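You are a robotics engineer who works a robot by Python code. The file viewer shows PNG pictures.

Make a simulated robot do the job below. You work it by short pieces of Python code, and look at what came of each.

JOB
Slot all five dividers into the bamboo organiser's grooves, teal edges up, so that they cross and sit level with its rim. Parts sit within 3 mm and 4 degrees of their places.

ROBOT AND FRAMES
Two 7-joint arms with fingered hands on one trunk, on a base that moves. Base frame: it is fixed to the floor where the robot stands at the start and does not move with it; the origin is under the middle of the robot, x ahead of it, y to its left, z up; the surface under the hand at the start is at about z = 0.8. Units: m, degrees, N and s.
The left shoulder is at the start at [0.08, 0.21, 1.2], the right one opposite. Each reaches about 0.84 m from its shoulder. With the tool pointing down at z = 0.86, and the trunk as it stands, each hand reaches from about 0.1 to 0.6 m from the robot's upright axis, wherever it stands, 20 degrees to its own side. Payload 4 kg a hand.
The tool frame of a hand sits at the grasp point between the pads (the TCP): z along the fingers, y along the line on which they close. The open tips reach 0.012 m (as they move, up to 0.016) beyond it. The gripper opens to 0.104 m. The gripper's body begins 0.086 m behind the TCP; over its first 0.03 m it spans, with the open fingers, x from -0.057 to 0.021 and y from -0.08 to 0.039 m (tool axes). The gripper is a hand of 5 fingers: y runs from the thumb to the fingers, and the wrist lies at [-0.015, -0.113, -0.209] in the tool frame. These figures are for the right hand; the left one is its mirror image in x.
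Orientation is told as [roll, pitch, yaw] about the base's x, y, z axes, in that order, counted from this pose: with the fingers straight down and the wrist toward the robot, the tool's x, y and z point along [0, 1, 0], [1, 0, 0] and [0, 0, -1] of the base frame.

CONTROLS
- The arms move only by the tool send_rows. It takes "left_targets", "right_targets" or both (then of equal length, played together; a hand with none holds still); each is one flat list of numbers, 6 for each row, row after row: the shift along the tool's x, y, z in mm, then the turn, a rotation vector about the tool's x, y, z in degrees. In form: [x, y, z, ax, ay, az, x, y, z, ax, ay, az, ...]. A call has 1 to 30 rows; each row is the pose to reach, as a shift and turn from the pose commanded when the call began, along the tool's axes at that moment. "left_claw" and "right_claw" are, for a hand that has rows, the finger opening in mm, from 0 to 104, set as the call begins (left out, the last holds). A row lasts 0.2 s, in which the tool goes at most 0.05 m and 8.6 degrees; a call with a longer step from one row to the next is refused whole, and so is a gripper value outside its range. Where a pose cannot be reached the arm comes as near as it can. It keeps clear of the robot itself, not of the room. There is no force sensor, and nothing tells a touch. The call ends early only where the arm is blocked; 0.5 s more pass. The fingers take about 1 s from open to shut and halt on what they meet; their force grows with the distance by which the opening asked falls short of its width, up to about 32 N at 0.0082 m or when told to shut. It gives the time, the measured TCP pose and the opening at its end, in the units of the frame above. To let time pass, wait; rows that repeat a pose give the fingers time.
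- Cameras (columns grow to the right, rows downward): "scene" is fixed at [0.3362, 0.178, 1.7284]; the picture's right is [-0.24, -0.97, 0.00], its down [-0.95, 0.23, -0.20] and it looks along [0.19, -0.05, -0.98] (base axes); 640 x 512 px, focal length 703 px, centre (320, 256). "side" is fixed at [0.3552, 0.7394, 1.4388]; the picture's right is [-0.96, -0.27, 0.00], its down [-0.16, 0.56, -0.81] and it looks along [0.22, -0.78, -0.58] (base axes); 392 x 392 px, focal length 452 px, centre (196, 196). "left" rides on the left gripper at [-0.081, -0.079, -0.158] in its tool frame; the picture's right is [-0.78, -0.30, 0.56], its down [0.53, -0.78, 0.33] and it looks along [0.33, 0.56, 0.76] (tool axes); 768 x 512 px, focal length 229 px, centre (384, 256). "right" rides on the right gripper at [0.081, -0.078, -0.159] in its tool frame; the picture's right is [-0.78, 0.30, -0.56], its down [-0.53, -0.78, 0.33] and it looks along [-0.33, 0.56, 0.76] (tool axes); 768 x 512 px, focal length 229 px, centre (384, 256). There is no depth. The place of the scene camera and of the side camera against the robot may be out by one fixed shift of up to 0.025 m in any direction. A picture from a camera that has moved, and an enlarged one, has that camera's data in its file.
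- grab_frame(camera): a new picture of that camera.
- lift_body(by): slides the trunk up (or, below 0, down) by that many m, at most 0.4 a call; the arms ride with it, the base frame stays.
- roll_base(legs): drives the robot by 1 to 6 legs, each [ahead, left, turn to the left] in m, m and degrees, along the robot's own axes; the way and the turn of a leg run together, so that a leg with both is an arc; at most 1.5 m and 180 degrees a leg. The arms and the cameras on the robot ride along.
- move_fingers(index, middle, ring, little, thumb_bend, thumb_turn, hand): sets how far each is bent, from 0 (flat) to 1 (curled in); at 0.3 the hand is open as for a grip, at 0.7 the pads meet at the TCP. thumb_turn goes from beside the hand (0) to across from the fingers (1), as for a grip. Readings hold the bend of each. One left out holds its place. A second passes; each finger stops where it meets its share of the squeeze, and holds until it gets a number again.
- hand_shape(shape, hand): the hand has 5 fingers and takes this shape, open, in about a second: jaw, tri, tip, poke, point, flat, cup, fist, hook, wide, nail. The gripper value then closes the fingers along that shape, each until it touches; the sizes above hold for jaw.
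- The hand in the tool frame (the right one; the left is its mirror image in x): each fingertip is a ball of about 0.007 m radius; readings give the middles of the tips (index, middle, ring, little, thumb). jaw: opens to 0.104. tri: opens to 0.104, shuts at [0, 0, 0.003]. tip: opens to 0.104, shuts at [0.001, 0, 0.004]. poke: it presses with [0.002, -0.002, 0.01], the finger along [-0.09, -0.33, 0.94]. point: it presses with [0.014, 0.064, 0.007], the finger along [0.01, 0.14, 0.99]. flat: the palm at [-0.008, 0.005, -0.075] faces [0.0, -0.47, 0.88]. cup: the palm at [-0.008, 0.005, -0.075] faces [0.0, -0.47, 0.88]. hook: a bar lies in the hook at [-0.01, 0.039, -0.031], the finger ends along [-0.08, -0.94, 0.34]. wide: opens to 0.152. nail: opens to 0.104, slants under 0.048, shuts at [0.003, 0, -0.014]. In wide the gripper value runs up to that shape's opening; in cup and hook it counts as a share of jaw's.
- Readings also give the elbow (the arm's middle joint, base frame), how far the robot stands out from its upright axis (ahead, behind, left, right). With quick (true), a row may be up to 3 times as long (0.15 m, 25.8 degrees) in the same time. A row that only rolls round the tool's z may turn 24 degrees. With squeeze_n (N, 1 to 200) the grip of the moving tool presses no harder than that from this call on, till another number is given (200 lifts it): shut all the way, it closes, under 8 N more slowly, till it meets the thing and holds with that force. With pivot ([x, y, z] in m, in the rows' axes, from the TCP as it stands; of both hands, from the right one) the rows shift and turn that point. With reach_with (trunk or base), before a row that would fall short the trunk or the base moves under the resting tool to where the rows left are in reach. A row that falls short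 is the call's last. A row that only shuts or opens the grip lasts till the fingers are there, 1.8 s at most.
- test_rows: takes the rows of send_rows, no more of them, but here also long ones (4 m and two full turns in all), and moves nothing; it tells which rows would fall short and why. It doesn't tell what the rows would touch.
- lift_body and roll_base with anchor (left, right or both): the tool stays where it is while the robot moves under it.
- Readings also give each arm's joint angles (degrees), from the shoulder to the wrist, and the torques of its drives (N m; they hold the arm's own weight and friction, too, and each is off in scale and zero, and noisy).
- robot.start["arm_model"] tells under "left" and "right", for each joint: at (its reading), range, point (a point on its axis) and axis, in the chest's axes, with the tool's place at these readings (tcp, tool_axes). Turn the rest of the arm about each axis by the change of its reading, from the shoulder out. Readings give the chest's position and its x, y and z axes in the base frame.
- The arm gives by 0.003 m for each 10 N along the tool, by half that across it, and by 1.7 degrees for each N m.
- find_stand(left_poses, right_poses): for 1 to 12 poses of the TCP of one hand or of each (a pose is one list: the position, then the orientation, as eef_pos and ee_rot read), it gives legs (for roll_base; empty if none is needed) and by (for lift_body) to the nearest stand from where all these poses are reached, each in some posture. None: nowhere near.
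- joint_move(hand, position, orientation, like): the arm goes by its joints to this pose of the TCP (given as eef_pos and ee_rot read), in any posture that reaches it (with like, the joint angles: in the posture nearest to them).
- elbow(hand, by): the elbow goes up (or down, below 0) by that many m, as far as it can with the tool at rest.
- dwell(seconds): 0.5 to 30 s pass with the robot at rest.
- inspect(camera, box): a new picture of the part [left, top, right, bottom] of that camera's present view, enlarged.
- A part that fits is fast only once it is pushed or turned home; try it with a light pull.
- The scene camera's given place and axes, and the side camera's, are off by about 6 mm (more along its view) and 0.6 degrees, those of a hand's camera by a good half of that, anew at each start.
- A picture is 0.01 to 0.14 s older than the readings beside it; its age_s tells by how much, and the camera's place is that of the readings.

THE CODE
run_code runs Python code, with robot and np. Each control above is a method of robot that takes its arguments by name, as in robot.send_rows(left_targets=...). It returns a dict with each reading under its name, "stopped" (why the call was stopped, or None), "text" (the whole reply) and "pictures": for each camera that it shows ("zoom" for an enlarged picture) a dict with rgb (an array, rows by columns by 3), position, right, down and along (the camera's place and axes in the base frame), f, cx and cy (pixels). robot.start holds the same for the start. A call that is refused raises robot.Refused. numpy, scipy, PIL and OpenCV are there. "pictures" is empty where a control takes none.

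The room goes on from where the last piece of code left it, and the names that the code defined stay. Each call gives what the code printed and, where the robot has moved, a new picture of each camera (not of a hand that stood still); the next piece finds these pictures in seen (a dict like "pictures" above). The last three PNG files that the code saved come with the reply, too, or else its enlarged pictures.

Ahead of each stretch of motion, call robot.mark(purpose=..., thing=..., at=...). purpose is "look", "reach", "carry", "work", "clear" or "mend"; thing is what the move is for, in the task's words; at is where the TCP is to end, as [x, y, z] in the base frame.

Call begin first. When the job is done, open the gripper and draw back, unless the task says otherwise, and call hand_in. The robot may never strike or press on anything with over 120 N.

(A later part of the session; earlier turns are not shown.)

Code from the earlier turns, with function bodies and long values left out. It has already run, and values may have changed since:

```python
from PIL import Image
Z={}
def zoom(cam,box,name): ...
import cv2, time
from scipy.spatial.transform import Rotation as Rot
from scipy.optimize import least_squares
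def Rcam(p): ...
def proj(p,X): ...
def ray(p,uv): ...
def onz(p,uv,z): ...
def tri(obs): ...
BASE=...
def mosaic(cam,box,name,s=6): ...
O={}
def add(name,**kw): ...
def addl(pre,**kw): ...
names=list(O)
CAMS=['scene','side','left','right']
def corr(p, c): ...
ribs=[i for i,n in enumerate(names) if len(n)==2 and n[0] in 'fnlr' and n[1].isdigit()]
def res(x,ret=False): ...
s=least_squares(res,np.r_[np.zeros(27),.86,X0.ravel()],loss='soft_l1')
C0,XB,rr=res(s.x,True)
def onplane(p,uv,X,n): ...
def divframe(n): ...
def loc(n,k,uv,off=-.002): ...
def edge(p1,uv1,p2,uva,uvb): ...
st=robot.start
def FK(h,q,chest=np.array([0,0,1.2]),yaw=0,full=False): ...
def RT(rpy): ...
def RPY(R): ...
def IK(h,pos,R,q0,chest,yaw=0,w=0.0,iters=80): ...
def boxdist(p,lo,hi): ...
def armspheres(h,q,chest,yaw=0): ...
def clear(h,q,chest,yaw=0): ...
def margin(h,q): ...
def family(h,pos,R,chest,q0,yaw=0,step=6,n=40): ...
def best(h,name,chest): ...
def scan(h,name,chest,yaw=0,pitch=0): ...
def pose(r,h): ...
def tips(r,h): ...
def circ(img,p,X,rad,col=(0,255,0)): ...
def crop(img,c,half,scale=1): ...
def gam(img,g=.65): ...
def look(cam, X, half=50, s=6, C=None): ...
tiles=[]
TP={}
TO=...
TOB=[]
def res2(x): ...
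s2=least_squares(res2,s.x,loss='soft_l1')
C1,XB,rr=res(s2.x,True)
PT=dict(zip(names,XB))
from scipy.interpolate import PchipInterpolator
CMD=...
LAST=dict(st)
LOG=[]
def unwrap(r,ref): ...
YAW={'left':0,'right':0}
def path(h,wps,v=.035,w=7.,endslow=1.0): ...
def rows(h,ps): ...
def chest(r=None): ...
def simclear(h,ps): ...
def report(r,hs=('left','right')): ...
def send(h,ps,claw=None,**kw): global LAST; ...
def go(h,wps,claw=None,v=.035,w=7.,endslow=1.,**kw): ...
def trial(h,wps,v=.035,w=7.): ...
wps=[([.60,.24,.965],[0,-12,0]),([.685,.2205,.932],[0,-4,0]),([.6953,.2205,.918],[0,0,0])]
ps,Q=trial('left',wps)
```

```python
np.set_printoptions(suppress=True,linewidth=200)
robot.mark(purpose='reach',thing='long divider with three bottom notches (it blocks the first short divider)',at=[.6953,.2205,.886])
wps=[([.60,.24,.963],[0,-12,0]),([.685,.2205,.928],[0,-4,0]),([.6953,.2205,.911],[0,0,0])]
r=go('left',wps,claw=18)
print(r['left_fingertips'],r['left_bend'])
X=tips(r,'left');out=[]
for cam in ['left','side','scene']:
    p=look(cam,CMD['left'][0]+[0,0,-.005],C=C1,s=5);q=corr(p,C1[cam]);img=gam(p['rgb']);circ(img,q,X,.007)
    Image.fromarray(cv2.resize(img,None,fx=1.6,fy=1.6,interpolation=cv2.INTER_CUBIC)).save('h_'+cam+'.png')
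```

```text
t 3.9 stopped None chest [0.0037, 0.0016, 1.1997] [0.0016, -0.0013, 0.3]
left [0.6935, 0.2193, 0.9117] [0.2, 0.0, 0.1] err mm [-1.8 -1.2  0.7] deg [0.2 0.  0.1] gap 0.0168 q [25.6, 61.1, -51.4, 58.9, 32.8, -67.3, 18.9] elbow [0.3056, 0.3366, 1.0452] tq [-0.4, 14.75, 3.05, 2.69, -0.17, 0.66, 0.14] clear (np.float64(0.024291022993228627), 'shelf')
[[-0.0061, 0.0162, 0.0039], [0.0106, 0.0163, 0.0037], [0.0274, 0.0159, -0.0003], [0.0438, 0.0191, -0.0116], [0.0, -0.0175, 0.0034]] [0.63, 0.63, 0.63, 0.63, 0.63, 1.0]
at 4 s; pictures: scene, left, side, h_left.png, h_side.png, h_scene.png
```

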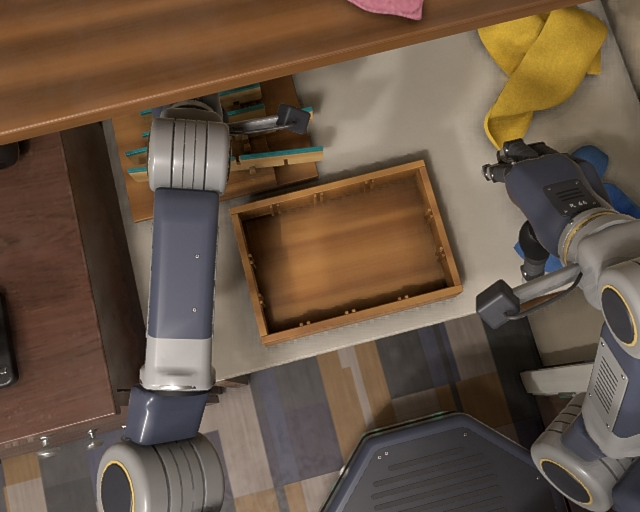

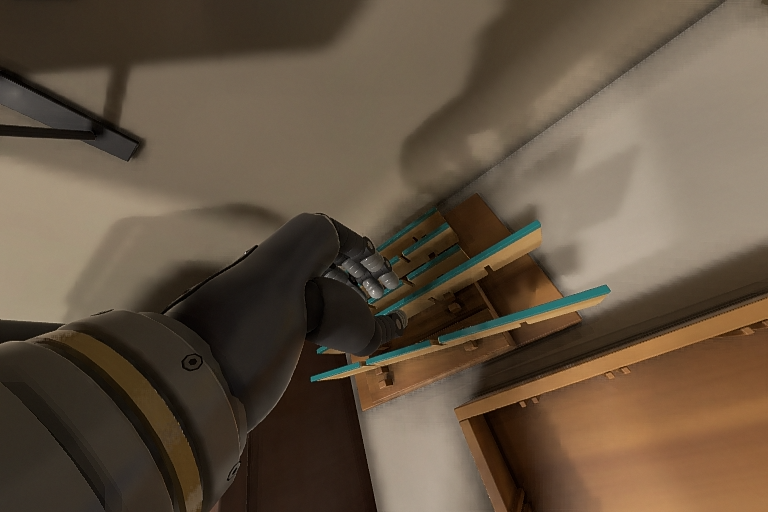

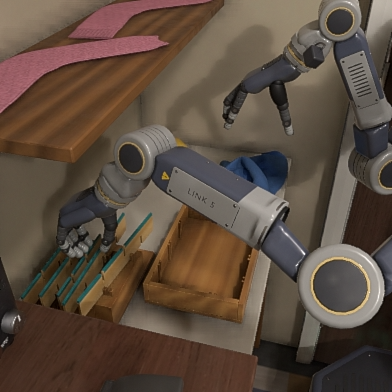

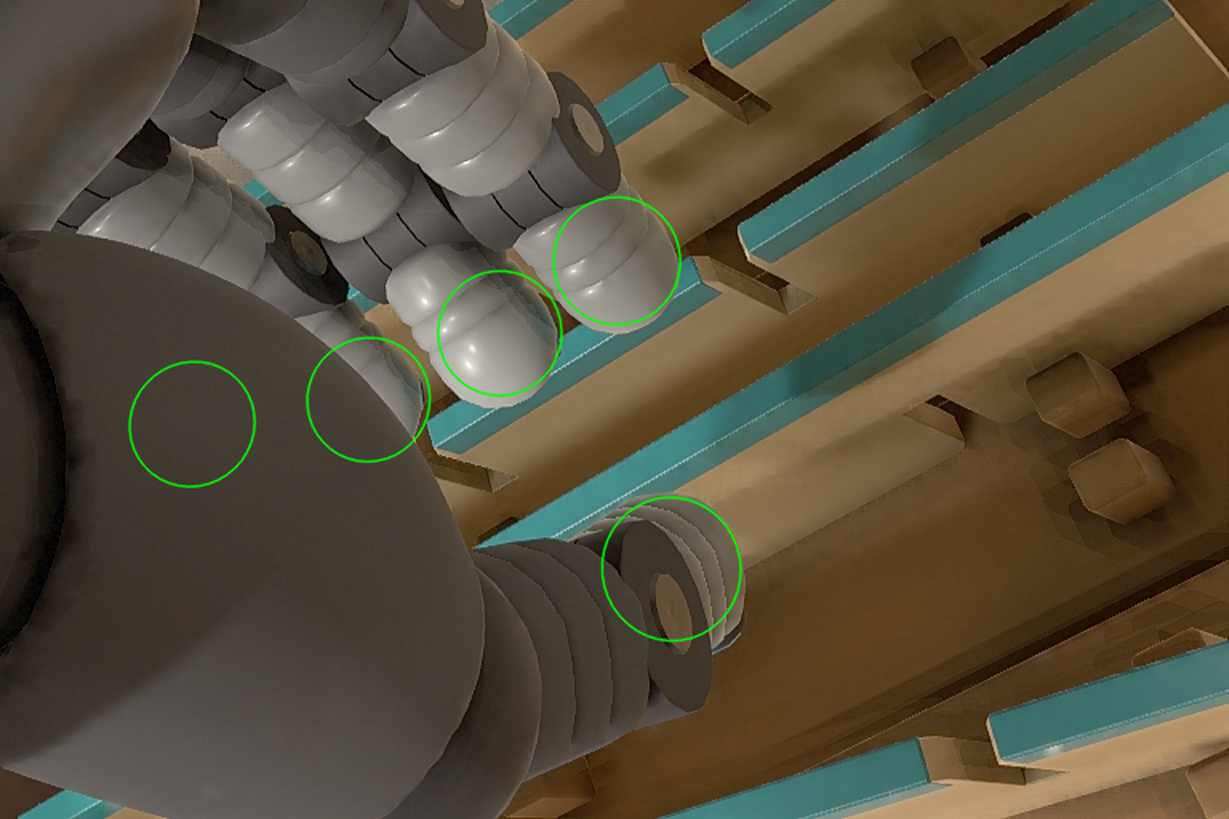

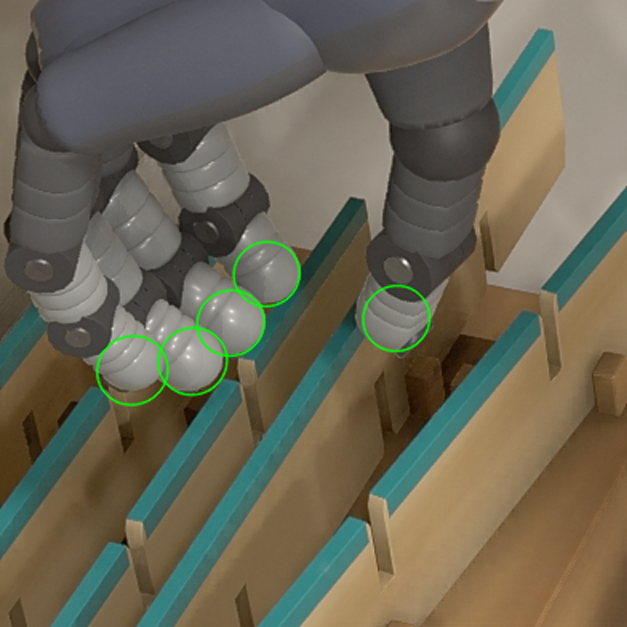

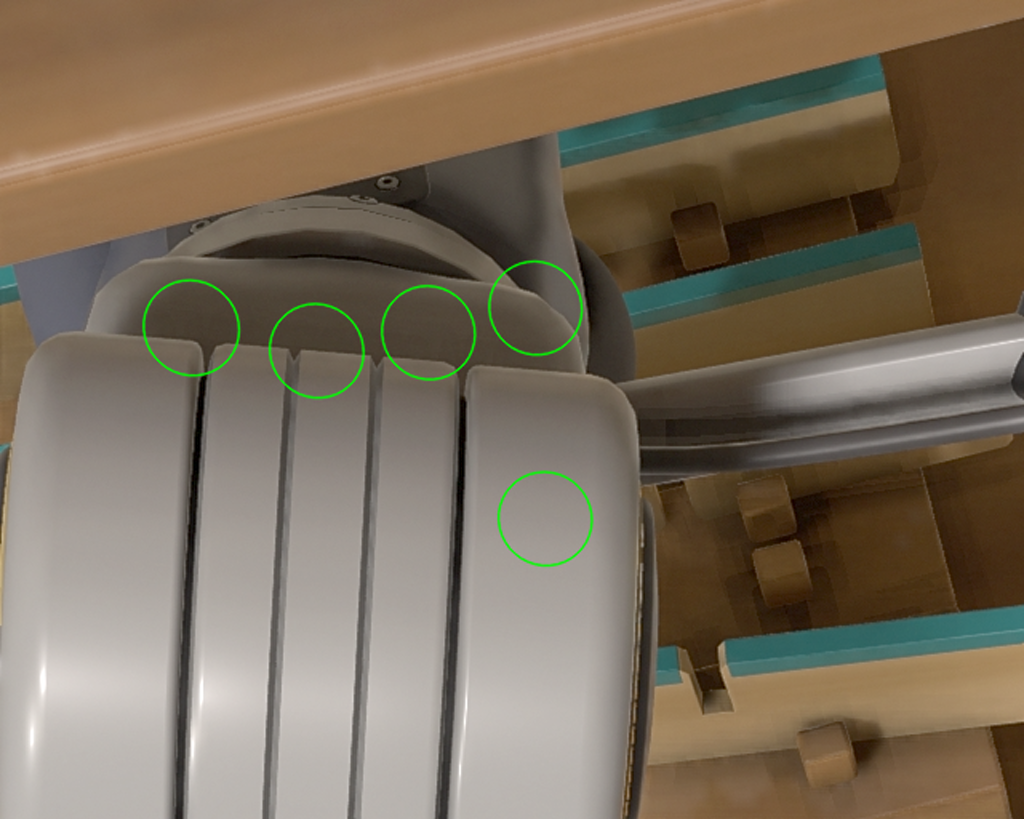

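```python
def lines(img,p,segs,col=(255,0,255)):
    for a,b in segs:
        uv=proj(p,[a,b])-.5
        if np.abs(uv).max()<1e5: cv2.line(img,tuple(np.round(uv[0]*16).astype(int)),tuple(np.round(uv[1]*16).astype(int)),col,1,cv2.LINE_AA,4)
def dots(img,p,X,col=(255,0,255)):
    for u in proj(p,X)-.5:
        if np.abs(u).max()<1e5: cv2.circle(img,tuple(np.round(u*16).astype(int)),40,col,1,cv2.LINE_AA,4)
m=mosaic('left',[300,190,768,440],'L1all',s=3.2)
img=gam(m['rgb'],.8);dots(img,corr(m,C1['left']),np.array(list(PT.values())))
Image.fromarray(img).save('L1all.png')
```

```text
at 4 s; pictures: L1all.png
```

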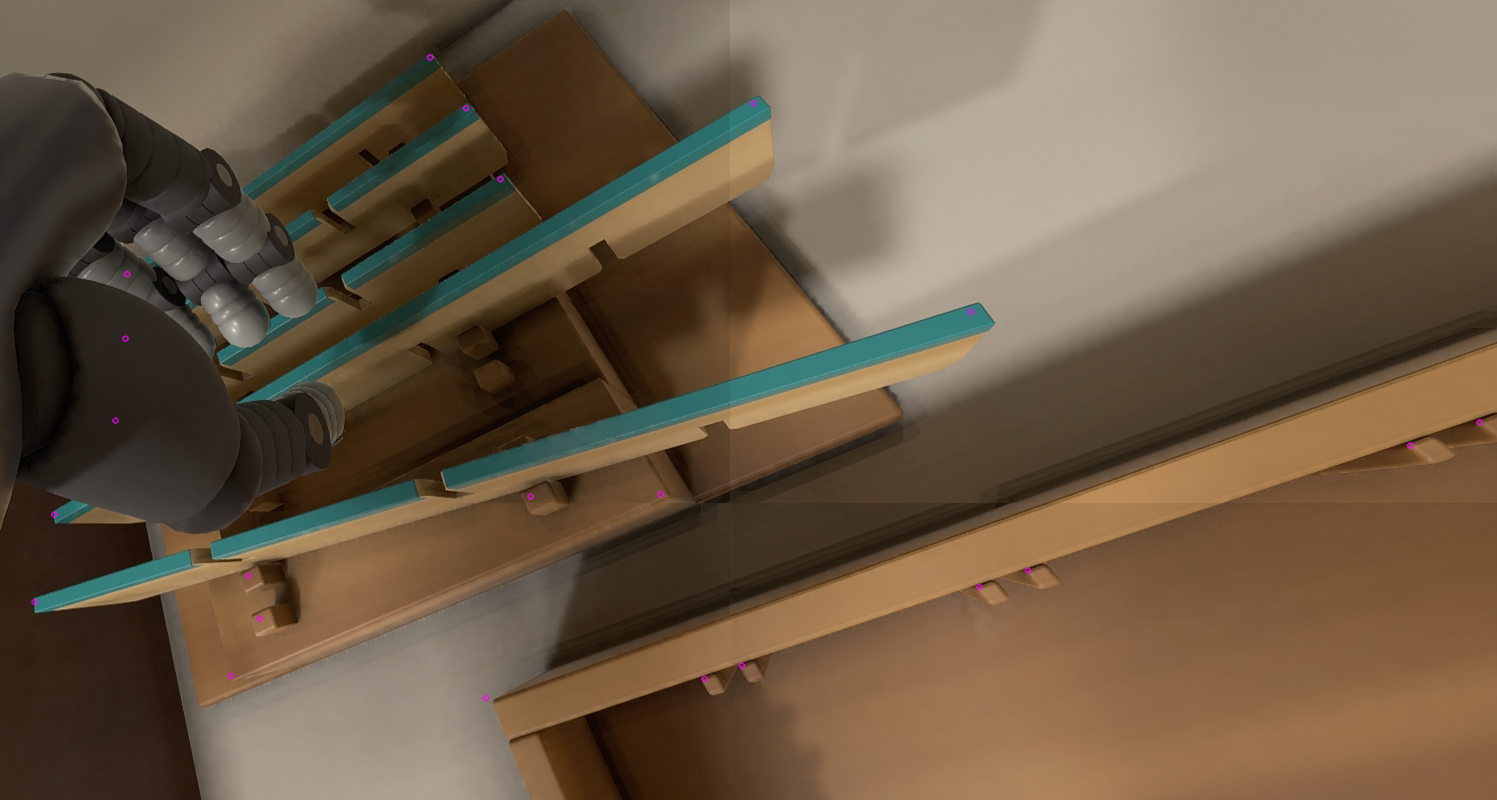

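```python
for n,uv in dict(L2r=(764,101),L1r=(987,313),S1r=(508,178),S2r=(473,107),S3r=(437,57),L1l=(35,606),L2l=(54,518),FL=(493,700),f0=(715,686),f1=(754,673),f2=(994,595),f3=(1044,578),f4=(1435,451),pegR0=(544,497),pegL0=(270,621)).items(): add(n,L1all=uv)
for k in ['S0box','S0rack','D0all']: Z[k]['pid']=None
for k in ['R0box','R0rack']: Z[k]['pid']='R0'
for k in ['L0box','L0rack']: Z[k]['pid']='L0'
Z['L1all']['pid']='L1'
# fingertip sightings at this pose (offsets in the enlarged pictures)
for cam,idx,off in [('left',0,(-1,5)),('left',1,(-2,6)),('left',4,(1,1)),('side',0,(-2,2)),('side',1,(-2,1)),('side',2,(-1,0)),('side',3,(-2,-5)),('side',4,(-3,0))]:
    Xt=tips(LAST,'left')[idx];p=look(cam,CMD['left'][0]+[0,0,-.005],C=C1,s=5)
    TOB.append((cam,p,Xt,proj(corr(p,C1[cam]),Xt)[0]+np.array(off)))
def BA(Cinit):
    pids=sorted({Z[k]['pid'] for n in names for k in O[n] if Z[k].get('pid')})
    npd=len(pids);views=sorted({k for n in names for k in O[n]})
    idx={k:[i for i,n in enumerate(names) if k in O[n]] for k in views};uvs={k:np.array([O[names[i]][k] for i in idx[k]],float) for k in views}
    def f(x,ret=False):
        C={c:x[6*i:6*i+6] for i,c in enumerate(CAMS)};sh=x[24:27];zr=x[27];N={p:x[28+6*i:34+6*i] for i,p in enumerate(pids)};X=x[28+6*npd:].reshape(-1,3)
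        r=[]
        for k in views:
            q=corr(Z[k],C[Z[k]['cam']]+(N[Z[k]['pid']] if Z[k].get('pid') else 0));r+=list((proj(q,X[idx[k]])-uvs[k]).ravel()/1.5)
        nr=len(r)
        for c in CAMS:
            if c in('scene','side'):
                d=C[c][:3]-Rcam(Z['S0box'] if c=='scene' else Z['D0all'])@sh
                r+=list(d/np.array([.004,.004,.008]))+list(C[c][3:]/np.radians(.4))
            else: r+=list(C[c][:3]/.003)+list(C[c][3:]/np.radians(.25))
        r+=list(sh/.012)+list((X[ribs,2]-zr)/.0003)
        for p in pids: r+=list(N[p][:3]/.0006)+list(N[p][3:]/np.radians(.12))
        for cam,p,Xt,uv in TOB:
            q=corr(p,C[cam]);D=np.linalg.norm(Xt-q['position']);r+=list((proj(q,Xt)[0]-uv)*D/p['f']/.001)
        return (C,N,X,np.array(r[:nr])*1.5) if ret else np.array(r)
    s=least_squares(f,np.r_[np.concatenate([Cinit[c] for c in CAMS]),.011,-.005,-.005,.851,np.zeros(6*npd),np.array([PT[n] for n in names]).ravel()],loss='soft_l1',x_scale=1e-3)
    C,N,X,rr=f(s.x,True);print('rms',rr.std(),np.abs(rr).max())
    for c in CAMS: print(c,(C[c][:3]*1000).round(1),np.degrees(C[c][3:]).round(2))
    for p in N: print(p,(N[p][:3]*1000).round(1),np.degrees(N[p][3:]).round(2))
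    return C,N,dict(zip(names,X))
C2,N2,PT=BA(C1)
for n in ['FL','FR','NR','NL','f0','f5','n0','l0','r0']+[d+e for d in['L1','L2','S1','S2','S3'] for e in 'lr']: print(n,(PT[n]*1000).round(1))
```

```text
rms 0.9094637670851211 5.599156901106028
scene [ -0.  -11.1  15.3] [0.1  0.14 0.67]
side [-10.7  -1.2  11.5] [-0.02 -0.18 -0.03]
left [-1.3 -2.1  2.4] [-0.12 -0.12  0.01]
right [-1.5  2.9  5.7] [-0.04  0.16 -0.13]
L0 [ 0.2 -0.2 -0.3] [-0.02  0.01  0.03]
L1 [-0.4  0.1  0.7] [ 0.   -0.06 -0.05]
R0 [-0.1  0.2  0.2] [-0.02  0.02 -0.03]
FL [606.4 227.4 851.2]
FR [607.2 -29.4 851.3]
NR [430.6 -30.1 850.9]
NL [429.8 227.2 850.7]
f0 [595.8 175.1 851.3]
f5 [596.6  40.5 851. ]
n0 [440.3 175.1 851.3]
l0 [540.4 216.6 851.3]
r0 [541.2 -18.8 851.3]
L1l [668.  332.5 903.1]
L1r [636.9  96.6 903.3]
L2l [694.9 333.3 890.2]
L2r [695.4  95.7 890.6]
S1l [719.9 310.7 877.1]
S1r [720.2 152.7 877.4]
S2l [755.6 309.  864.3]
S2r [756.  151.1 864.4]
S3l [792.4 311.3 851.1]
S3r [792.5 153.2 851. ]
at 4 s; pictures: 127_zoom.png, 129_zoom.png, 131_zoom.png
```

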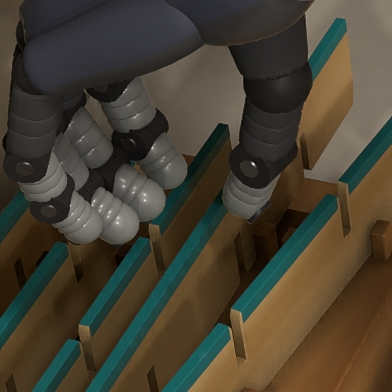

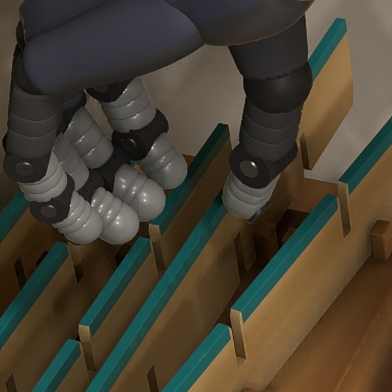

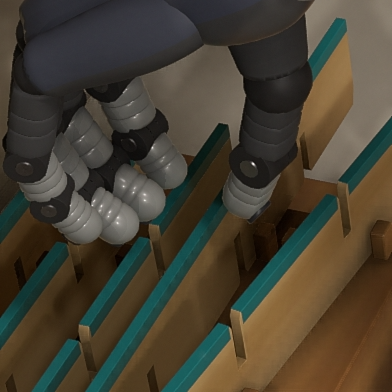

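```python
r=go('left',[([.6965,.2200,.8855],[0,0,0])],claw=14,v=.012)
print(r['left_fingertips'])
r=send('left',[CMD['left']],claw=0,squeeze_n=15)
print(r['left_fingertips'],r['left_bend'])
def views(h,X,cams=None,s=4,sc=1.5,C=None):
    for cam in cams or [h,'side']:
        p=look(cam,X,C=C or C2,s=s);img=gam(p['rgb'],.8)
        Image.fromarray(cv2.resize(img,None,fx=sc,fy=sc,interpolation=cv2.INTER_CUBIC)).save('h_'+cam+'.png')
views('left',CMD['left'][0])
```

```text
t 5.3 stopped None chest [0.003, 0.0002, 1.1987] [0.0016, -0.0013, 0.3]
left [0.6945, 0.2194, 0.8863] [0.3, 0.0, 0.1] err mm [-2.  -0.6  0.8] deg [0.3 0.  0.1] gap 0.014 q [25.4, 59.6, -53.1, 56.7, 32.6, -63.6, 19.1] elbow [0.3005, 0.3325, 1.0378] tq [-0.26, 14.16, 3.24, 2.76, -0.16, 0.76, 0.11] clear (np.float64(0.04817592710768611), 'shelf')
[[-0.0056, 0.0145, 0.0035], [0.011, 0.0138, 0.0033], [0.0266, 0.014, -0.0004], [0.0434, 0.017, -0.0116], [0.0007, -0.0151, 0.0024]]
t 6.8 stopped None chest [0.0033, 0.0002, 1.1987] [0.0016, -0.0013, 0.3]
left [0.6949, 0.2192, 0.8863] [0.2, 0.0, -0.1] err mm [-1.6 -0.8  0.8] deg [ 0.2 -0.  -0.1] gap 0.0006 q [25.4, 59.6, -53.1, 56.7, 32.6, -63.5, 18.9] elbow [0.3005, 0.3325, 1.0378] tq [-0.29, 13.76, 3.2, 2.94, -0.06, 0.48, 0.13] clear (np.float64(0.04808957057214632), 'shelf')
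[[-0.0051, 0.0073, 0.0041], [0.0108, 0.0073, 0.0026], [0.0282, 0.0048, 0.001], [0.0411, 0.0046, -0.0119], [-0.0002, -0.0066, 0.0023]] [0.7, 0.7, 0.7, 0.71, 0.7, 1.0]
at 7 s; pictures: scene, left, side, h_left.png, h_side.png
```

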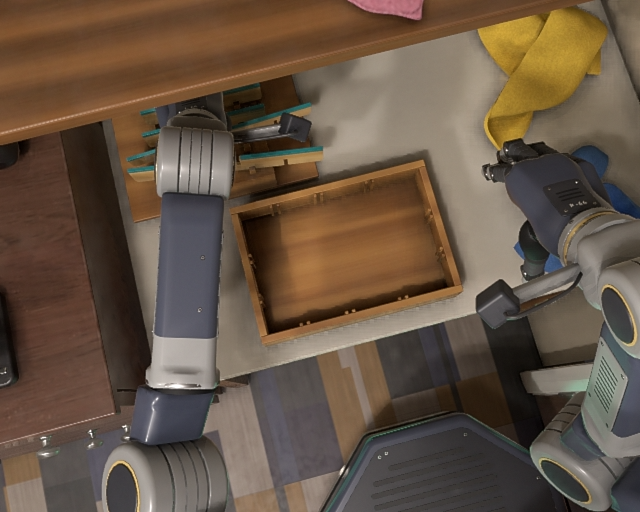

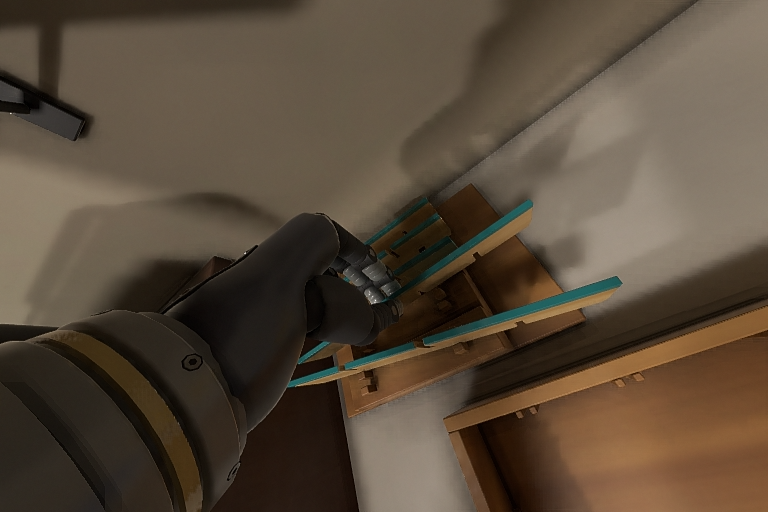

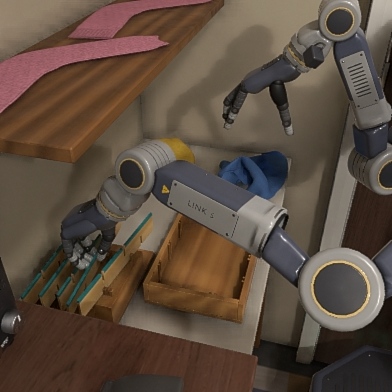

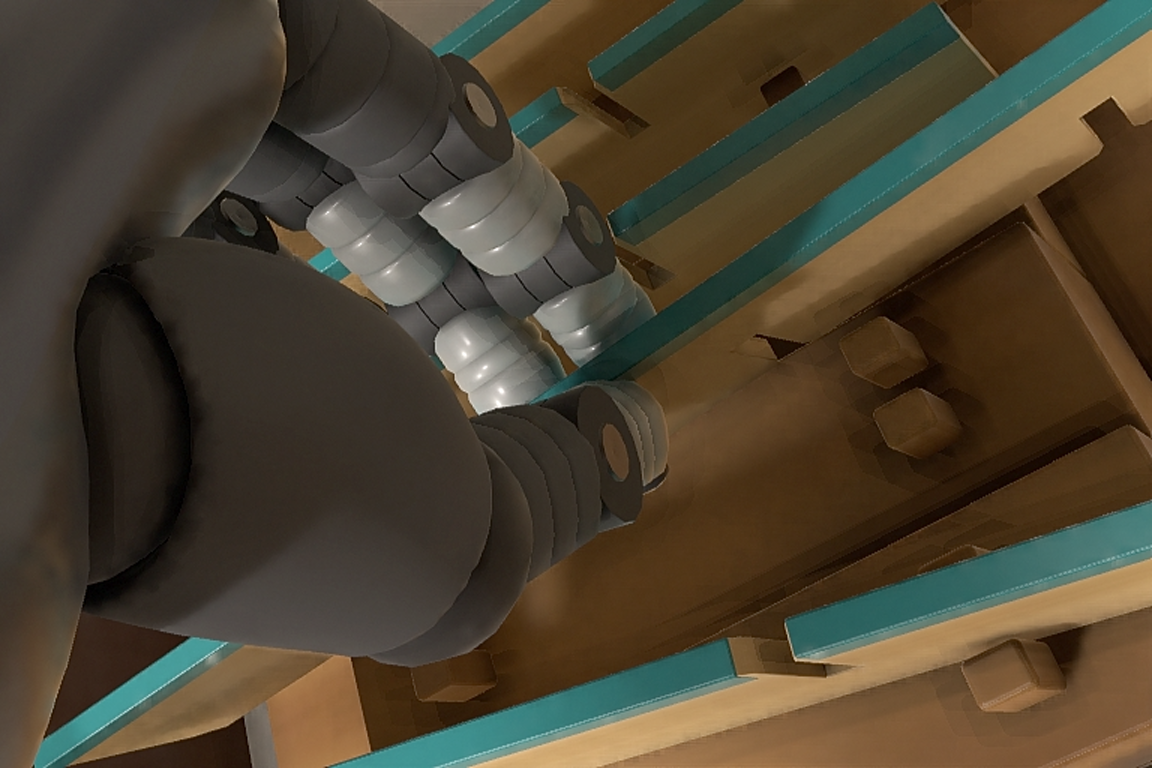

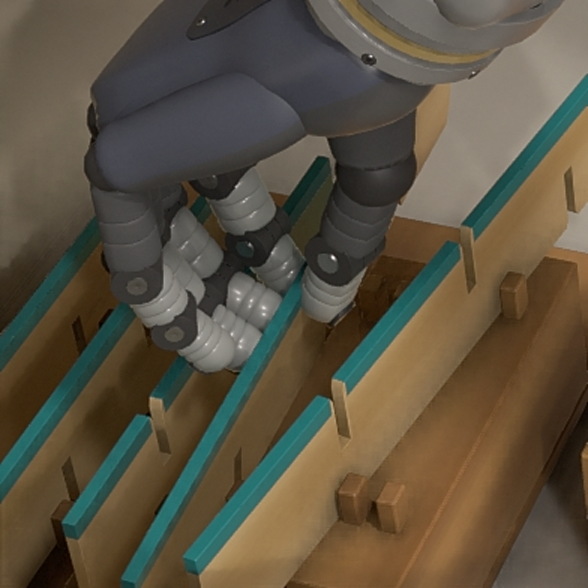

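```python
from scipy.ndimage import map_coordinates
# divider frame: x along its length (rack: left end -> right end), z up, origin top centre
LL,LS,HH,TH,TB,NW=.2378,.1580,.0417,.004,.0052,.005
DIV={'L1':(LL,[(.0654,'t'),(.1330,'t'),(.1908,'b')]),'L2':(LL,[(.0654,'b'),(.1330,'b'),(.1908,'b')]),
     'S1':(LS,[(.0449,'t'),(.0969,'t')]),'S2':(LS,[(.0449,'b'),(.0969,'t')]),'S3':(LS,[(.0611,'t'),(.1131,'b')])}
def divpose0(n):
    a,b=PT[n+'l'],PT[n+'r'];u=b-a;u[2]=0;u/=np.linalg.norm(u);z=np.array([0,0,1.]);return (a+b)/2,np.c_[u,np.cross(z,u),z]
def divedges(n,camloc):
    L,N=DIV[n];s=1 if camloc[1]>0 else -1;y=s*TH/2;E=[]
    def spans(kind,g):
        xs=[-L/2+(.003 if kind=='b' else 0)]
        for c,k in N:
            if k==kind: xs+=[c-L/2-g,c-L/2+g]
        xs.append(L/2-(.003 if kind=='b' else 0));return list(zip(xs[::2],xs[1::2]))
    for a,b in spans('t',.004):
        E.append(((a,-y,0),(b,-y,0),'teal',(0,-s,1)));E.append(((a,y,-TB),(b,y,-TB),'teal',(0,0,-1)))
    for a,b in spans('b',.004): E.append(((a,y,-HH),(b,y,-HH),'any',(0,0,-1)))
    for e in(-1,1):
        x=e*L/2;facing=(camloc[0]-x)*e>0
        if facing:
            E.append(((x,-y,0),(x,-y,-TB),'teal',(e,-s,0)));E.append(((x,y,-TB),(x,-y,-TB),'teal',(0,0,-1)));E.append(((x,-y,-TB-.001),(x,-y,-.033),'any',(e,-s,0)))
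        else:
            E.append(((x,y,0),(x,y,-TB),'teal',(e,0,0)));E.append(((x,y,0),(x,-y,0),'teal',(e,0,0)));E.append(((x,y,-TB-.001),(x,y,-.033),'any',(e,0,0)))
    for c,k in N:
        x=c-L/2;e=1 if camloc[0]>x else -1
        z0,z1=(-.007,-.020) if k=='t' else (-.022,-.039)
        E.append(((x+e*NW/2,y,z0),(x+e*NW/2,y,z1),'any',(-e,0,0)))
    return E
def prep(p):
    if 'feat' not in p:
        f=cv2.GaussianBlur(p['rgb'].astype(np.float32),(0,0),.8)
        p['feat']=np.sqrt(f+4);p['teal']=(f[...,1]+f[...,2]-2*f[...,0])/(f.sum(2)+12);p['sat']=(f.max(2)-f.min(2))/(f.max(2)+4)
    return p
def measure(p,q,Xs,Ts,Ns,kinds,R):
    # returns per sample: found image point, image normal, strength
    prep(p);u=proj(q,Xs);t=proj(q,Xs+Ts*1e-3)-u;t/=np.linalg.norm(t,axis=1)[:,None]+1e-9;nr=np.c_[-t[:,1],t[:,0]]
    o=proj(q,Xs+Ns*1e-3)-u;nr*=np.where((nr*o).sum(1)<0,-1,1)[:,None]
    H,W=p['teal'].shape;ok=(u[:,0]>R+5)&(u[:,0]<W-R-5)&(u[:,1]>R+5)&(u[:,1]<H-R-5)&((Xs-q['position'])@q['along']>.03)
    k=np.arange(-R-3,R+3.1,.5);a=np.array([-3,-1.5,0,1.5,3])
    G=u[:,None,None,:]+nr[:,None,None,:]*k[None,:,None,None]+t[:,None,None,:]*a[None,None,:,None]-.5
    def samp(im): return map_coordinates(im,[G[...,1],G[...,0]],order=1,mode='nearest').mean(2)
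    F=np.stack([samp(p['feat'][...,c]) for c in range(3)],-1);T=samp(p['teal']);Sa=samp(p['sat'])
    g=np.linalg.norm(F[:,4:]-F[:,:-4],axis=2);gt=T[:,:-4]-T[:,4:];kk=k[2:-2]
    off=np.zeros(len(u));stg=np.zeros(len(u))
    for i in np.where(ok)[0]:
        pk=np.where((g[i,1:-1]>=g[i,:-2])&(g[i,1:-1]>g[i,2:]))[0]+1;pk=pk[np.abs(kk[pk])<=R]
        pk=pk[(pk>=4)&(pk<len(kk)-4)]
        if not len(pk): continue
        ti,to=T[i,pk+2-5],T[i,pk+2+5];si=Sa[i,pk+2-5]
        if kinds[i]=='teal': sc=g[i,pk]*((ti>.2)&(ti-to>.2))
        elif kinds[i]=='any': sc=g[i,pk]*((ti<-.12)&(si>.3))*(g[i,pk]>.45)
        else: sc=g[i,pk]*(np.maximum(ti,to)<.1)*(np.minimum(ti,to)<-.15)*(g[i,pk]>.4)*(si>.3)
        sc=sc*np.exp(-.5*(kk[pk]/(R*.7))**2)
        j=sc.argmax()
        if sc[j]<=0: continue
        j=pk[j];d=(g[i,j-1]-g[i,j+1])/(2*(g[i,j-1]-2*g[i,j]+g[i,j+1])-1e-9);off[i]=kk[j]+.5*d;stg[i]=g[i,j]
    return u+nr*off[:,None],nr,stg
def sample(E,step):
    X=[];T=[];N=[];K=[]
    for a,b,k,nn in E:
        a=np.array(a,float);b=np.array(b,float);L=np.linalg.norm(b-a);m=max(2,int(L/step))
        for s_ in (np.arange(m)+.8)/(m+.6): X.append(a+(b-a)*s_);T.append((b-a)/L);N.append(nn);K.append(k)
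    return np.array(X),np.array(T),np.array(N,float),np.array(K)
def hidden(o,X,cub):
    # cub: list of (p,R,lo,hi)
    h=np.zeros(len(X),bool)
    for p,R,lo,hi in cub:
        a=(X-p)@R;d=(o-p)@R-a;d[np.abs(d)<1e-9]=1e-9
        t0=(np.array(lo)+1e-4-a)/d;t1=(np.array(hi)-1e-4-a)/d
        tn=np.minimum(t0,t1).max(1);tf=np.maximum(t0,t1).min(1);h|=(tf>np.maximum(tn,0))&(tn<1)
    return h
def divcub(n,ps): L=DIV[n][0];return (ps[0],ps[1],(-L/2,-TH/2,-HH),(L/2,TH/2,0))
def upd(ps,x): return ps[0]+x[:3],Rot.from_rotvec(x[3:]).as_matrix()@ps[1]
def fitdiv(n,ps,V,cub=(),Rs=(30,16,8,4,3),verbose=True):
    # V: list of (picture, corrected camera)
    for R in Rs:
        M=[]
        for p,q in V:
            X,T,N,K=sample(divedges(n,(q['position']-ps[0])@ps[1]),.002);Xw=X@ps[1].T+ps[0]
            v=~hidden(q['position'],Xw,cub);X,T,N,K,Xw=X[v],T[v],N[v],K[v],Xw[v]
            u,nr,sg=measure(p,q,Xw,T@ps[1].T,N@ps[1].T,K,R);g=sg>0
            M.append((q,X[g],u[g],nr[g],np.where(K[g]=='teal',1,.7)))
        def f(x):
            a,B=upd(ps,x);return np.concatenate([((proj(q,X@B.T+a)-u)*nr).sum(1)*w for q,X,u,nr,w in M if len(X)]+[x[:3]/.02,x[3:]/.3])
        s=least_squares(f,np.zeros(6),loss='cauchy',f_scale=max(.8,R/5),x_scale=[1e-3]*3+[1e-2]*3);ps=upd(ps,s.x)
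    if verbose:
        e=f(s.x)[:-6];print(n,'pts',[len(m[1]) for m in M],'med',np.median(np.abs(e)).round(2),'inl',(np.abs(e)<1.5).mean().round(2))
    return ps
def drawdiv(img,q,n,ps,col=(255,0,255)):
    lines(img,q,[(ps[0]+ps[1]@a,ps[0]+ps[1]@b) for a,b,k,nn in divedges(n,(q['position']-ps[0])@ps[1])],col)
def around(cam,X,name,s=6,C=None,pad=8):
    C=C or C2;g=robot.grab_frame(camera=cam)['pictures'][cam];q=corr(g,C[cam]);X=np.array(X);X=X[(X-q['position'])@q['along']>.02];u=proj(q,X);W,H=BASE[cam][:2]
    l,t=np.maximum(np.floor(u.min(0)-pad),0);r_,b=np.minimum(np.ceil(u.max(0)+pad),[W,H])
    m=mosaic(cam,[l,t,r_,b],name,s=s);R=Rcam(m);U,_,Vt=np.linalg.svd(R);m['right'],m['down'],m['along']=U@Vt
    return m
def corners(n,ps): L=DIV[n][0];return np.array([[x,0,z] for x in(-L/2,L/2) for z in(0,-HH)])@ps[1].T+ps[0]
DP={n:divpose0(n) for n in DIV}
# check the model on the start pictures
V0=[(Z[k],corr(Z[k],C2[Z[k]['cam']]+(N2[Z[k]['pid']] if Z[k].get('pid') else 0))) for k in['S0rack','R0rack','L0rack','D0all']]
for n in DIV:
    ps=fitdiv(n,DP[n],V0,[divcub(m,DP[m]) for m in DIV if m!=n],Rs=(6,4,3));print(((ps[0]-DP[n][0])*1000).round(2),np.degrees(Rot.from_matrix(ps[1]@DP[n][1].T).as_rotvec()).round(2));DP[n]=ps
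img=gam(Z['R0rack']['rgb'])
for n in ['L1','L2']: drawdiv(img,V0[1][1],n,DP[n])
a=around('left',corners('L2',DP['L2']),'a',s=5,pad=20);b=around('side',corners('L2',DP['L2']),'b');c=around('scene',corners('L2',DP['L2']),'c')
Image.fromarray(img).save('t.png')
```

```text
L1 pts [366, 367, 371, 375] med 0.48 inl 0.97
[-0.23  0.11  0.17] [-0.05 -0.28 -0.04]
L2 pts [379, 299, 184, 342] med 0.71 inl 0.95
[-0.23  0.1   0.06] [-0.05  0.1   0.04]
S1 pts [181, 148, 76, 179] med 0.63 inl 0.8
[-0.34  0.16  0.26] [-0.04 -1.03  0.06]
S2 pts [259, 171, 161, 187] med 0.72 inl 0.76
[-0.8  -0.02  0.63] [ 0.02 -0.26  0.09]
S3 pts [0, 178, 160, 185] med 0.38 inl 0.98
[ 0.9   0.25 -0.62] [-0.15  0.59 -0.03]
at 7 s; pictures: b.png, c.png, t.png
```

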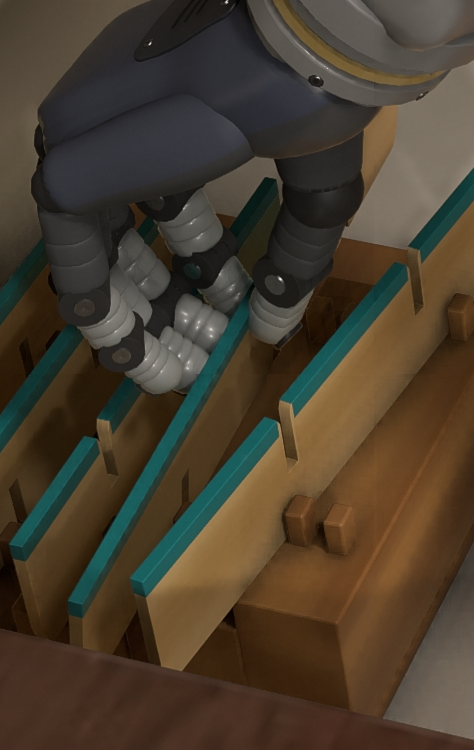

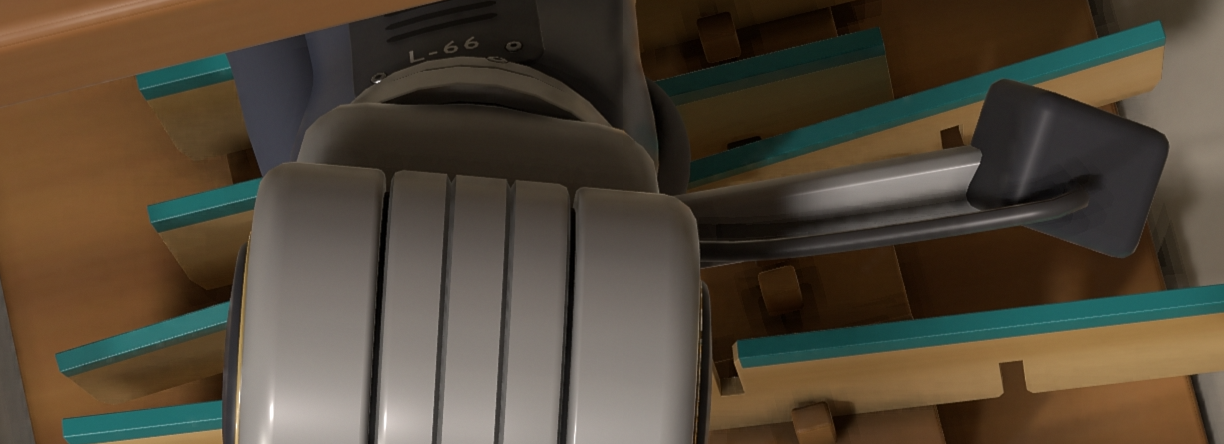

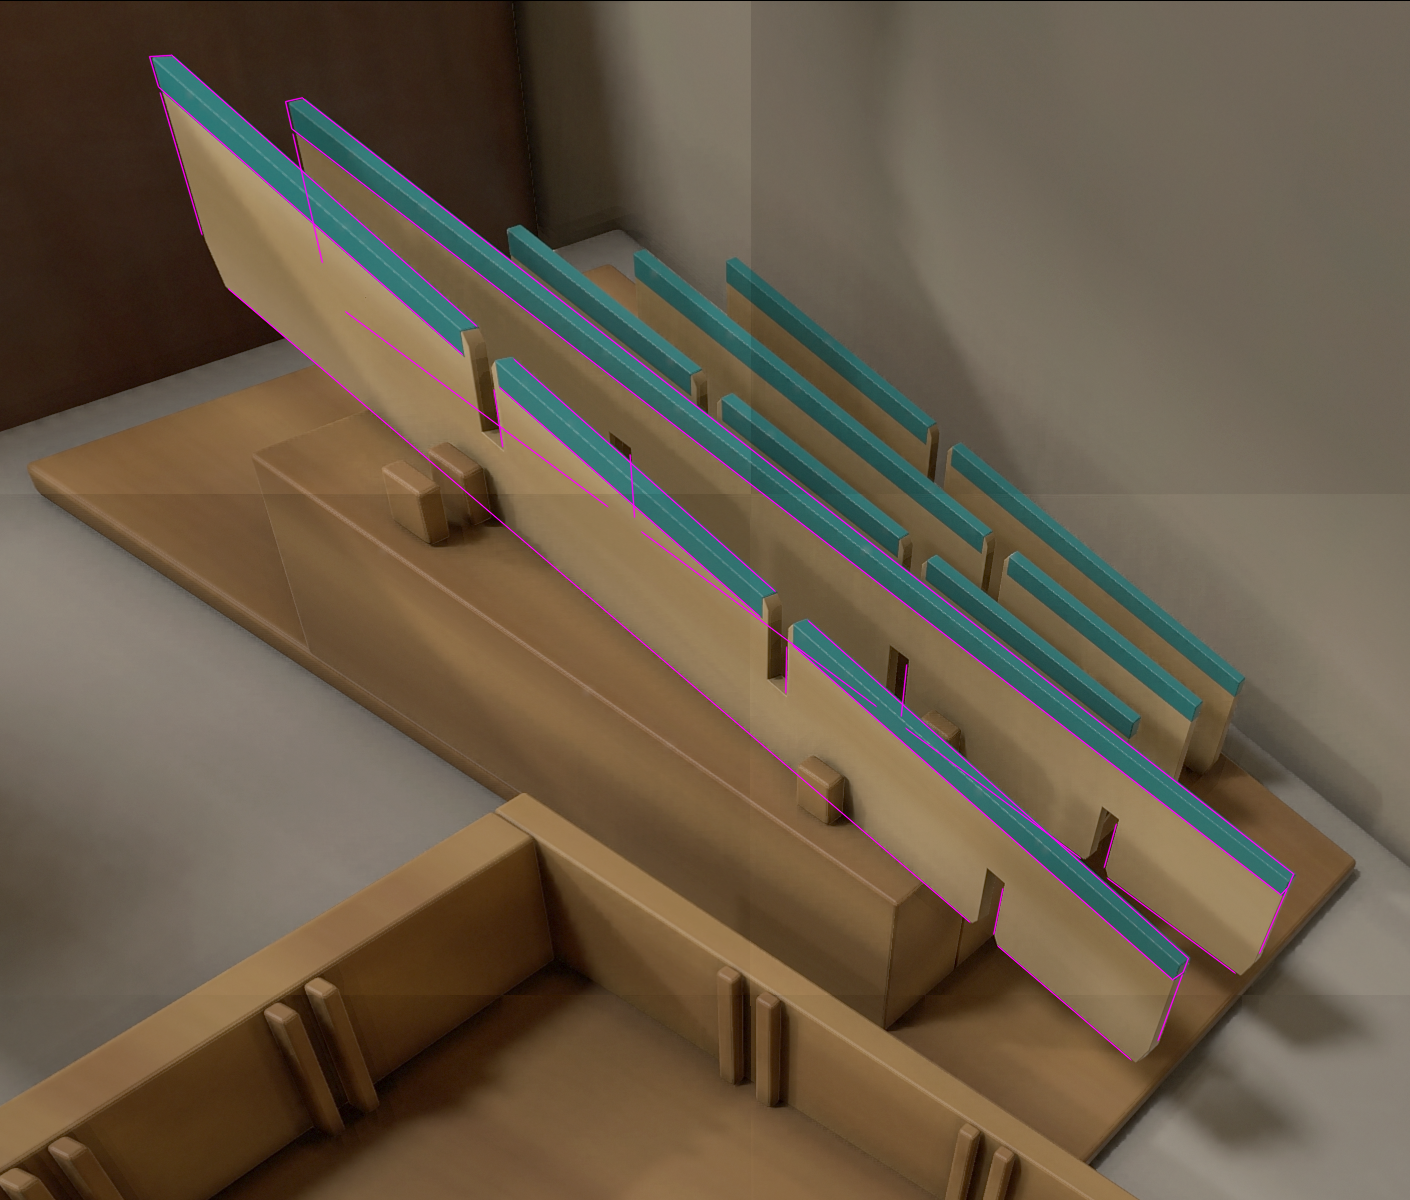

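```python
V=[(p,corr(p,C2[p['cam']])) for p in(a,b,c)]
ps=upd(DP['L2'],np.r_[0,0,0,0,0,np.radians(4.7)])
ps=fitdiv('L2',ps,V,[divcub(m,DP[m]) for m in DIV if m!='L2'],Rs=(20,14,8,4,3))
print(((ps[0]-DP['L2'][0])*1000).round(2),np.degrees(Rot.from_matrix(ps[1]@DP['L2'][1].T).as_rotvec()).round(2))
def inhand(h,ps,r=None):
    p,R=pose(r or LAST,h);return R.T@(ps[0]-p),R.T@ps[1]
IH={'L2':inhand('left',ps)};print(IH)
img=gam(a['rgb']);drawdiv(img,V[0][1],'L2',ps);Image.fromarray(img).save('t.png')
```

```text
L2 pts [239, 143, 157] med 0.59 inl 0.9
[-1.03  0.19 -0.1 ] [-0.1  -9.33  3.06]
{'L2': (array([-0.00438086, -0.00103541, -0.00406621]), array([[-0.99828878,  0.05845753,  0.00149271],
       [ 0.05746081,  0.98536552, -0.16047757],
       [-0.01085199, -0.16011719, -0.98703836]]))}
at 7 s; pictures: t.png
```

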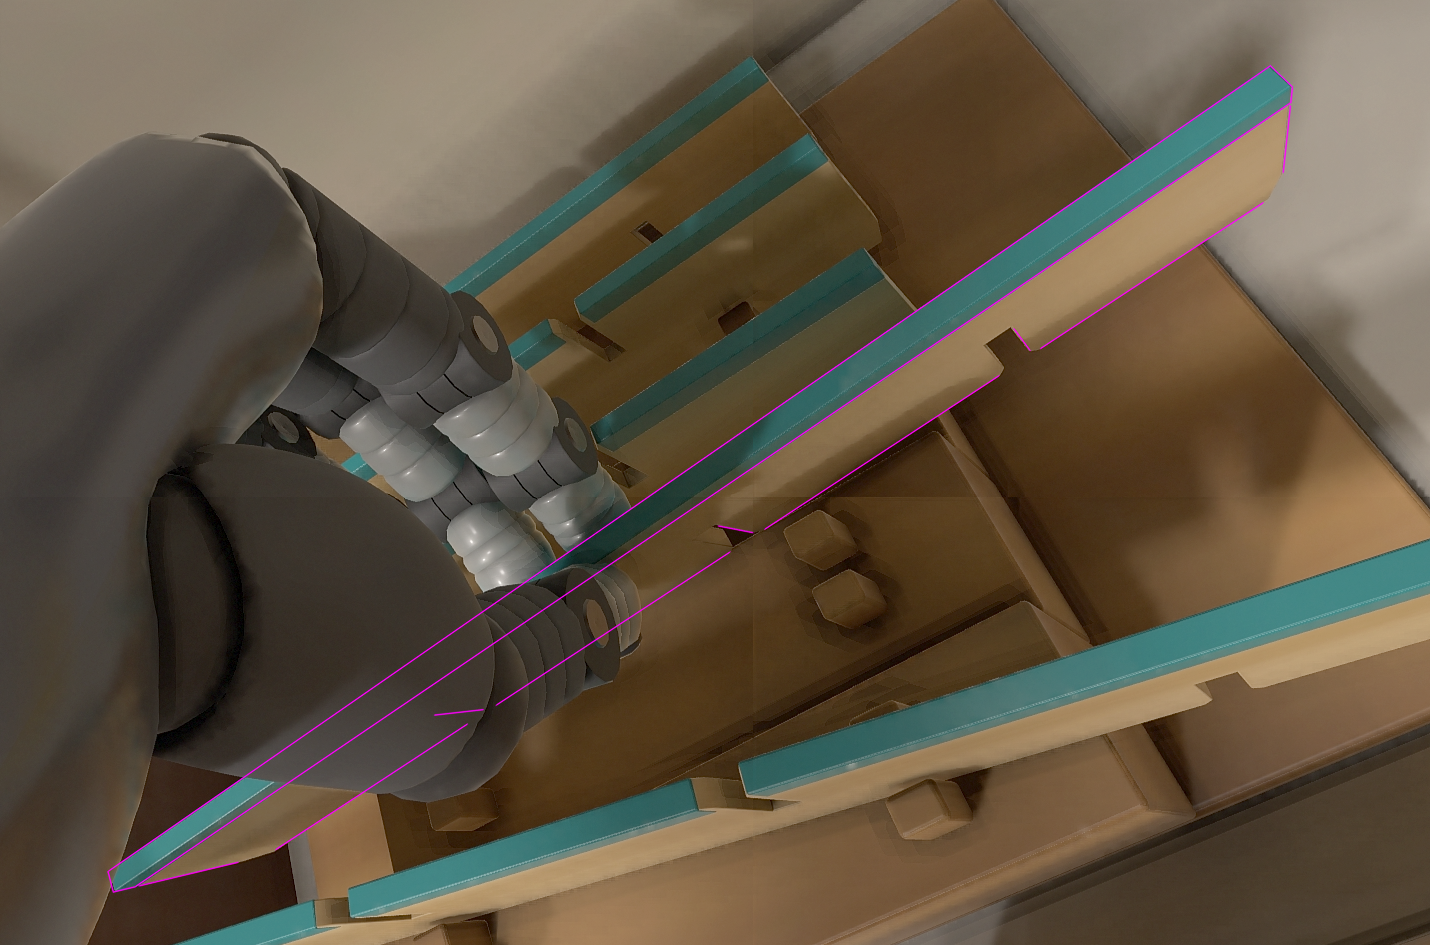

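```python
wl=[([.6965,.220,.906],[0,0,0]),([.696,.220,.932],[0,-7,0]),([.688,.222,.960],[0,-13,0]),([.60,.24,.99],[0,-12,-6]),([.34,.32,1.035],[0,-8,-45])]
ps1,Q1=path('left',wl[:3],v=.014,w=4,endslow=0)
psL,QL=path('left',wl,v=.03)
print(QL.round(3))
print(simclear('left',psL))
def platepath(n,ps):
    t,R=IH[n];return [corners(n,(p+Rr@t,Rr@R)) for p,Rr in ps]
for c_ in platepath('L2',psL)[:8]: print(c_[[1,3]].round(3).tolist())
```

```text
[[  0.696   0.22    0.894   0.      0.      0.   ]
 [  0.696   0.22    0.917   0.     -2.062   0.   ]
 [  0.695   0.22    0.939   0.     -8.879   0.   ]
 [  0.683   0.223   0.965   0.    -12.977  -0.125]
 [  0.657   0.228   0.976   0.    -12.704  -1.666]
 [  0.629   0.234   0.983   0.    -12.367  -3.662]
 [  0.601   0.24    0.99    0.    -12.017  -5.883]
 [  0.574   0.246   0.996   0.    -11.659  -8.513]
 [  0.546   0.254   1.003   0.    -11.278 -11.695]
 [  0.519   0.262   1.008   0.    -10.879 -15.318]
 [  0.491   0.27    1.014   0.    -10.464 -19.296]
 [  0.464   0.278   1.018   0.    -10.036 -23.56 ]
 [  0.436   0.287   1.023   0.     -9.597 -28.054]
 [  0.409   0.296   1.027   0.     -9.15  -32.731]
 [  0.381   0.306   1.03    0.     -8.695 -37.555]
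 [  0.358   0.314   1.033   0.     -8.31  -41.665]
 [  0.345   0.318   1.035   0.     -8.078 -44.163]
 [  0.34    0.32    1.035   0.     -8.    -45.   ]]
([(43, 'shelf', 51, np.float64(0.0)), (27, 'shelf', 50, np.float64(0.0)), (36, 'shelf', 52, np.float64(0.0)), (42, 'shelf', 51, np.float64(0.0)), (49, 'shelf', 48, np.float64(0.0)), (61, 'shelf', 44, np.float64(0.0)), (72, 'shelf', 42, np.float64(0.0)), (79, 'shelf', 39, np.float64(0.0)), (82, 'shelf', 37, np.float64(0.0)), (88, 'radio', 35, np.float64(0.0)), (88, 'radio', 33, np.float64(0.0)), (93, 'radio', 31, np.float64(0.0)), (97, 'radio', 28, np.float64(0.0)), (106, 'radio', 23, np.float64(0.0)), (119, 'radio', 19, np.float64(0.0)), (133, 'radio', 15, np.float64(0.0)), (142, 'radio', 13, np.float64(0.0)), (146, 'radio', 12, np.float64(0.0))], array([ 94.68433958,  52.66488095, -52.37709885, 116.64317405,  94.94941027, -99.47328458, -32.09148573]))
[[0.695, 0.334, 0.855], [0.709, 0.097, 0.858]]
[[0.697, 0.334, 0.879], [0.71, 0.097, 0.882]]
[[0.7, 0.334, 0.901], [0.713, 0.097, 0.906]]
[[0.691, 0.337, 0.927], [0.703, 0.1, 0.933]]
[[0.668, 0.342, 0.938], [0.673, 0.104, 0.944]]
[[0.644, 0.347, 0.945], [0.641, 0.11, 0.951]]
[[0.62, 0.353, 0.952], [0.608, 0.115, 0.957]]
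[[0.597, 0.358, 0.959], [0.575, 0.122, 0.964]]
at 7 s; pictures: none, as the robot has not moved
```

```python
def blend(h,n,pos,rpy,start=0):
    p0,Rr=CMD[h];a=unwrap(RPY(Rr),YAW[h]);t=np.clip((np.arange(1,n+1)-start)/(n-start),0,1);t=t*t*(3-2*t)
    return [(p0+(np.array(pos)-p0)*k,RT(a+(np.array(rpy)-a)*k)) for k in t]
def send2(pl,pr,lc=None,rc=None,**kw):
    global LAST
    a=dict(left_targets=rows('left',pl),right_targets=rows('right',pr))
    if lc is not None:a['left_claw']=lc
    if rc is not None:a['right_claw']=rc
    r=robot.send_rows(**a,**kw);LAST=r
    for h,ps in(('left',pl),('right',pr)): CMD[h]=(np.array(ps[-1][0]),ps[-1][1]);YAW[h]=unwrap(RPY(ps[-1][1]),YAW[h])[2]
    report(r)
    if r['stopped']: print(r['text'])
    return r
psL,QL=path('left',wl,v=.027)
psR=blend('right',len(psL),[.475,-.04,.985],[0,-10,0],start=8)
robot.mark(purpose='carry',thing='long divider with three bottom notches (held aside until last)',at=[.34,.32,1.035])
r=send2(psL,psR,rc=18)
print(r['left_fingertips'],r['left_bend'])
def held(h,n,r=None):
    p,R=pose(r or LAST,h);t,B=IH[n];return p+R@t,R@B
a=around('left',corners('L2',held('left','L2')),'a',s=5,pad=20)
V=[(a,corr(a,C2['left']))]
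ps=fitdiv('L2',held('left','L2'),V,Rs=(24,14,8,4,3));IH['L2']=inhand('left',ps)
def ihrep(n):
    t,B=IH[n];print(n,'in hand',(t*1000).round(1),'rot about tool xyz',np.degrees(Rot.from_matrix(B@np.diag([-1,1,-1.]).T).as_rotvec()).round(2))
ihrep('L2')
img=gam(a['rgb']);drawdiv(img,V[0][1],'L2',ps);Image.fromarray(img).save('t.png')
```

```text
t 11.6 stopped None chest [0.0011, 0.0016, 1.1995] [0.0016, -0.0013, 0.3]
left [0.3372, 0.3198, 1.0357] [-0.2, -7.9, -44.9] err mm [-2.8 -0.2  0.7] deg [-0.07  0.21  0.07] gap 0.0007 q [88.9, 47.1, -43.2, 117.8, 91.0, -107.3, -31.0] elbow [0.0724, 0.4207, 0.9855] tq [-0.44, 8.06, 2.29, 0.76, 0.4, 0.8, 0.12] clear (np.float64(0.1525090861522077), 'radio')
right [0.4745, -0.0415, 0.9848] [0.1, -9.9, 0.0] err mm [-0.5 -1.5 -0.2] deg [0.1  0.1  0.02] gap 0.0172 q [-43.8, 27.9, 14.1, 115.0, -27.2, -96.7, 14.2] elbow [0.1674, -0.1192, 0.926] tq [0.32, 7.95, -0.28, 4.2, -0.15, 0.94, -0.04] clear (np.float64(0.14608857788685953), 'shelf')
[[-0.0061, 0.0073, 0.0044], [0.011, 0.0061, 0.0038], [0.027, 0.0052, -0.0001], [0.0411, 0.0046, -0.0119], [-0.0013, -0.0067, 0.002]] [0.7, 0.7, 0.71, 0.71, 0.7, 1.0]
L2 pts [313] med 0.38 inl 1.0
L2 in hand [-5.1  1.1 -4.5] rot about tool xyz [ 2.03  0.14 -6.76]
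at 12 s; pictures: scene, right, left, side, a.png, t.png
```

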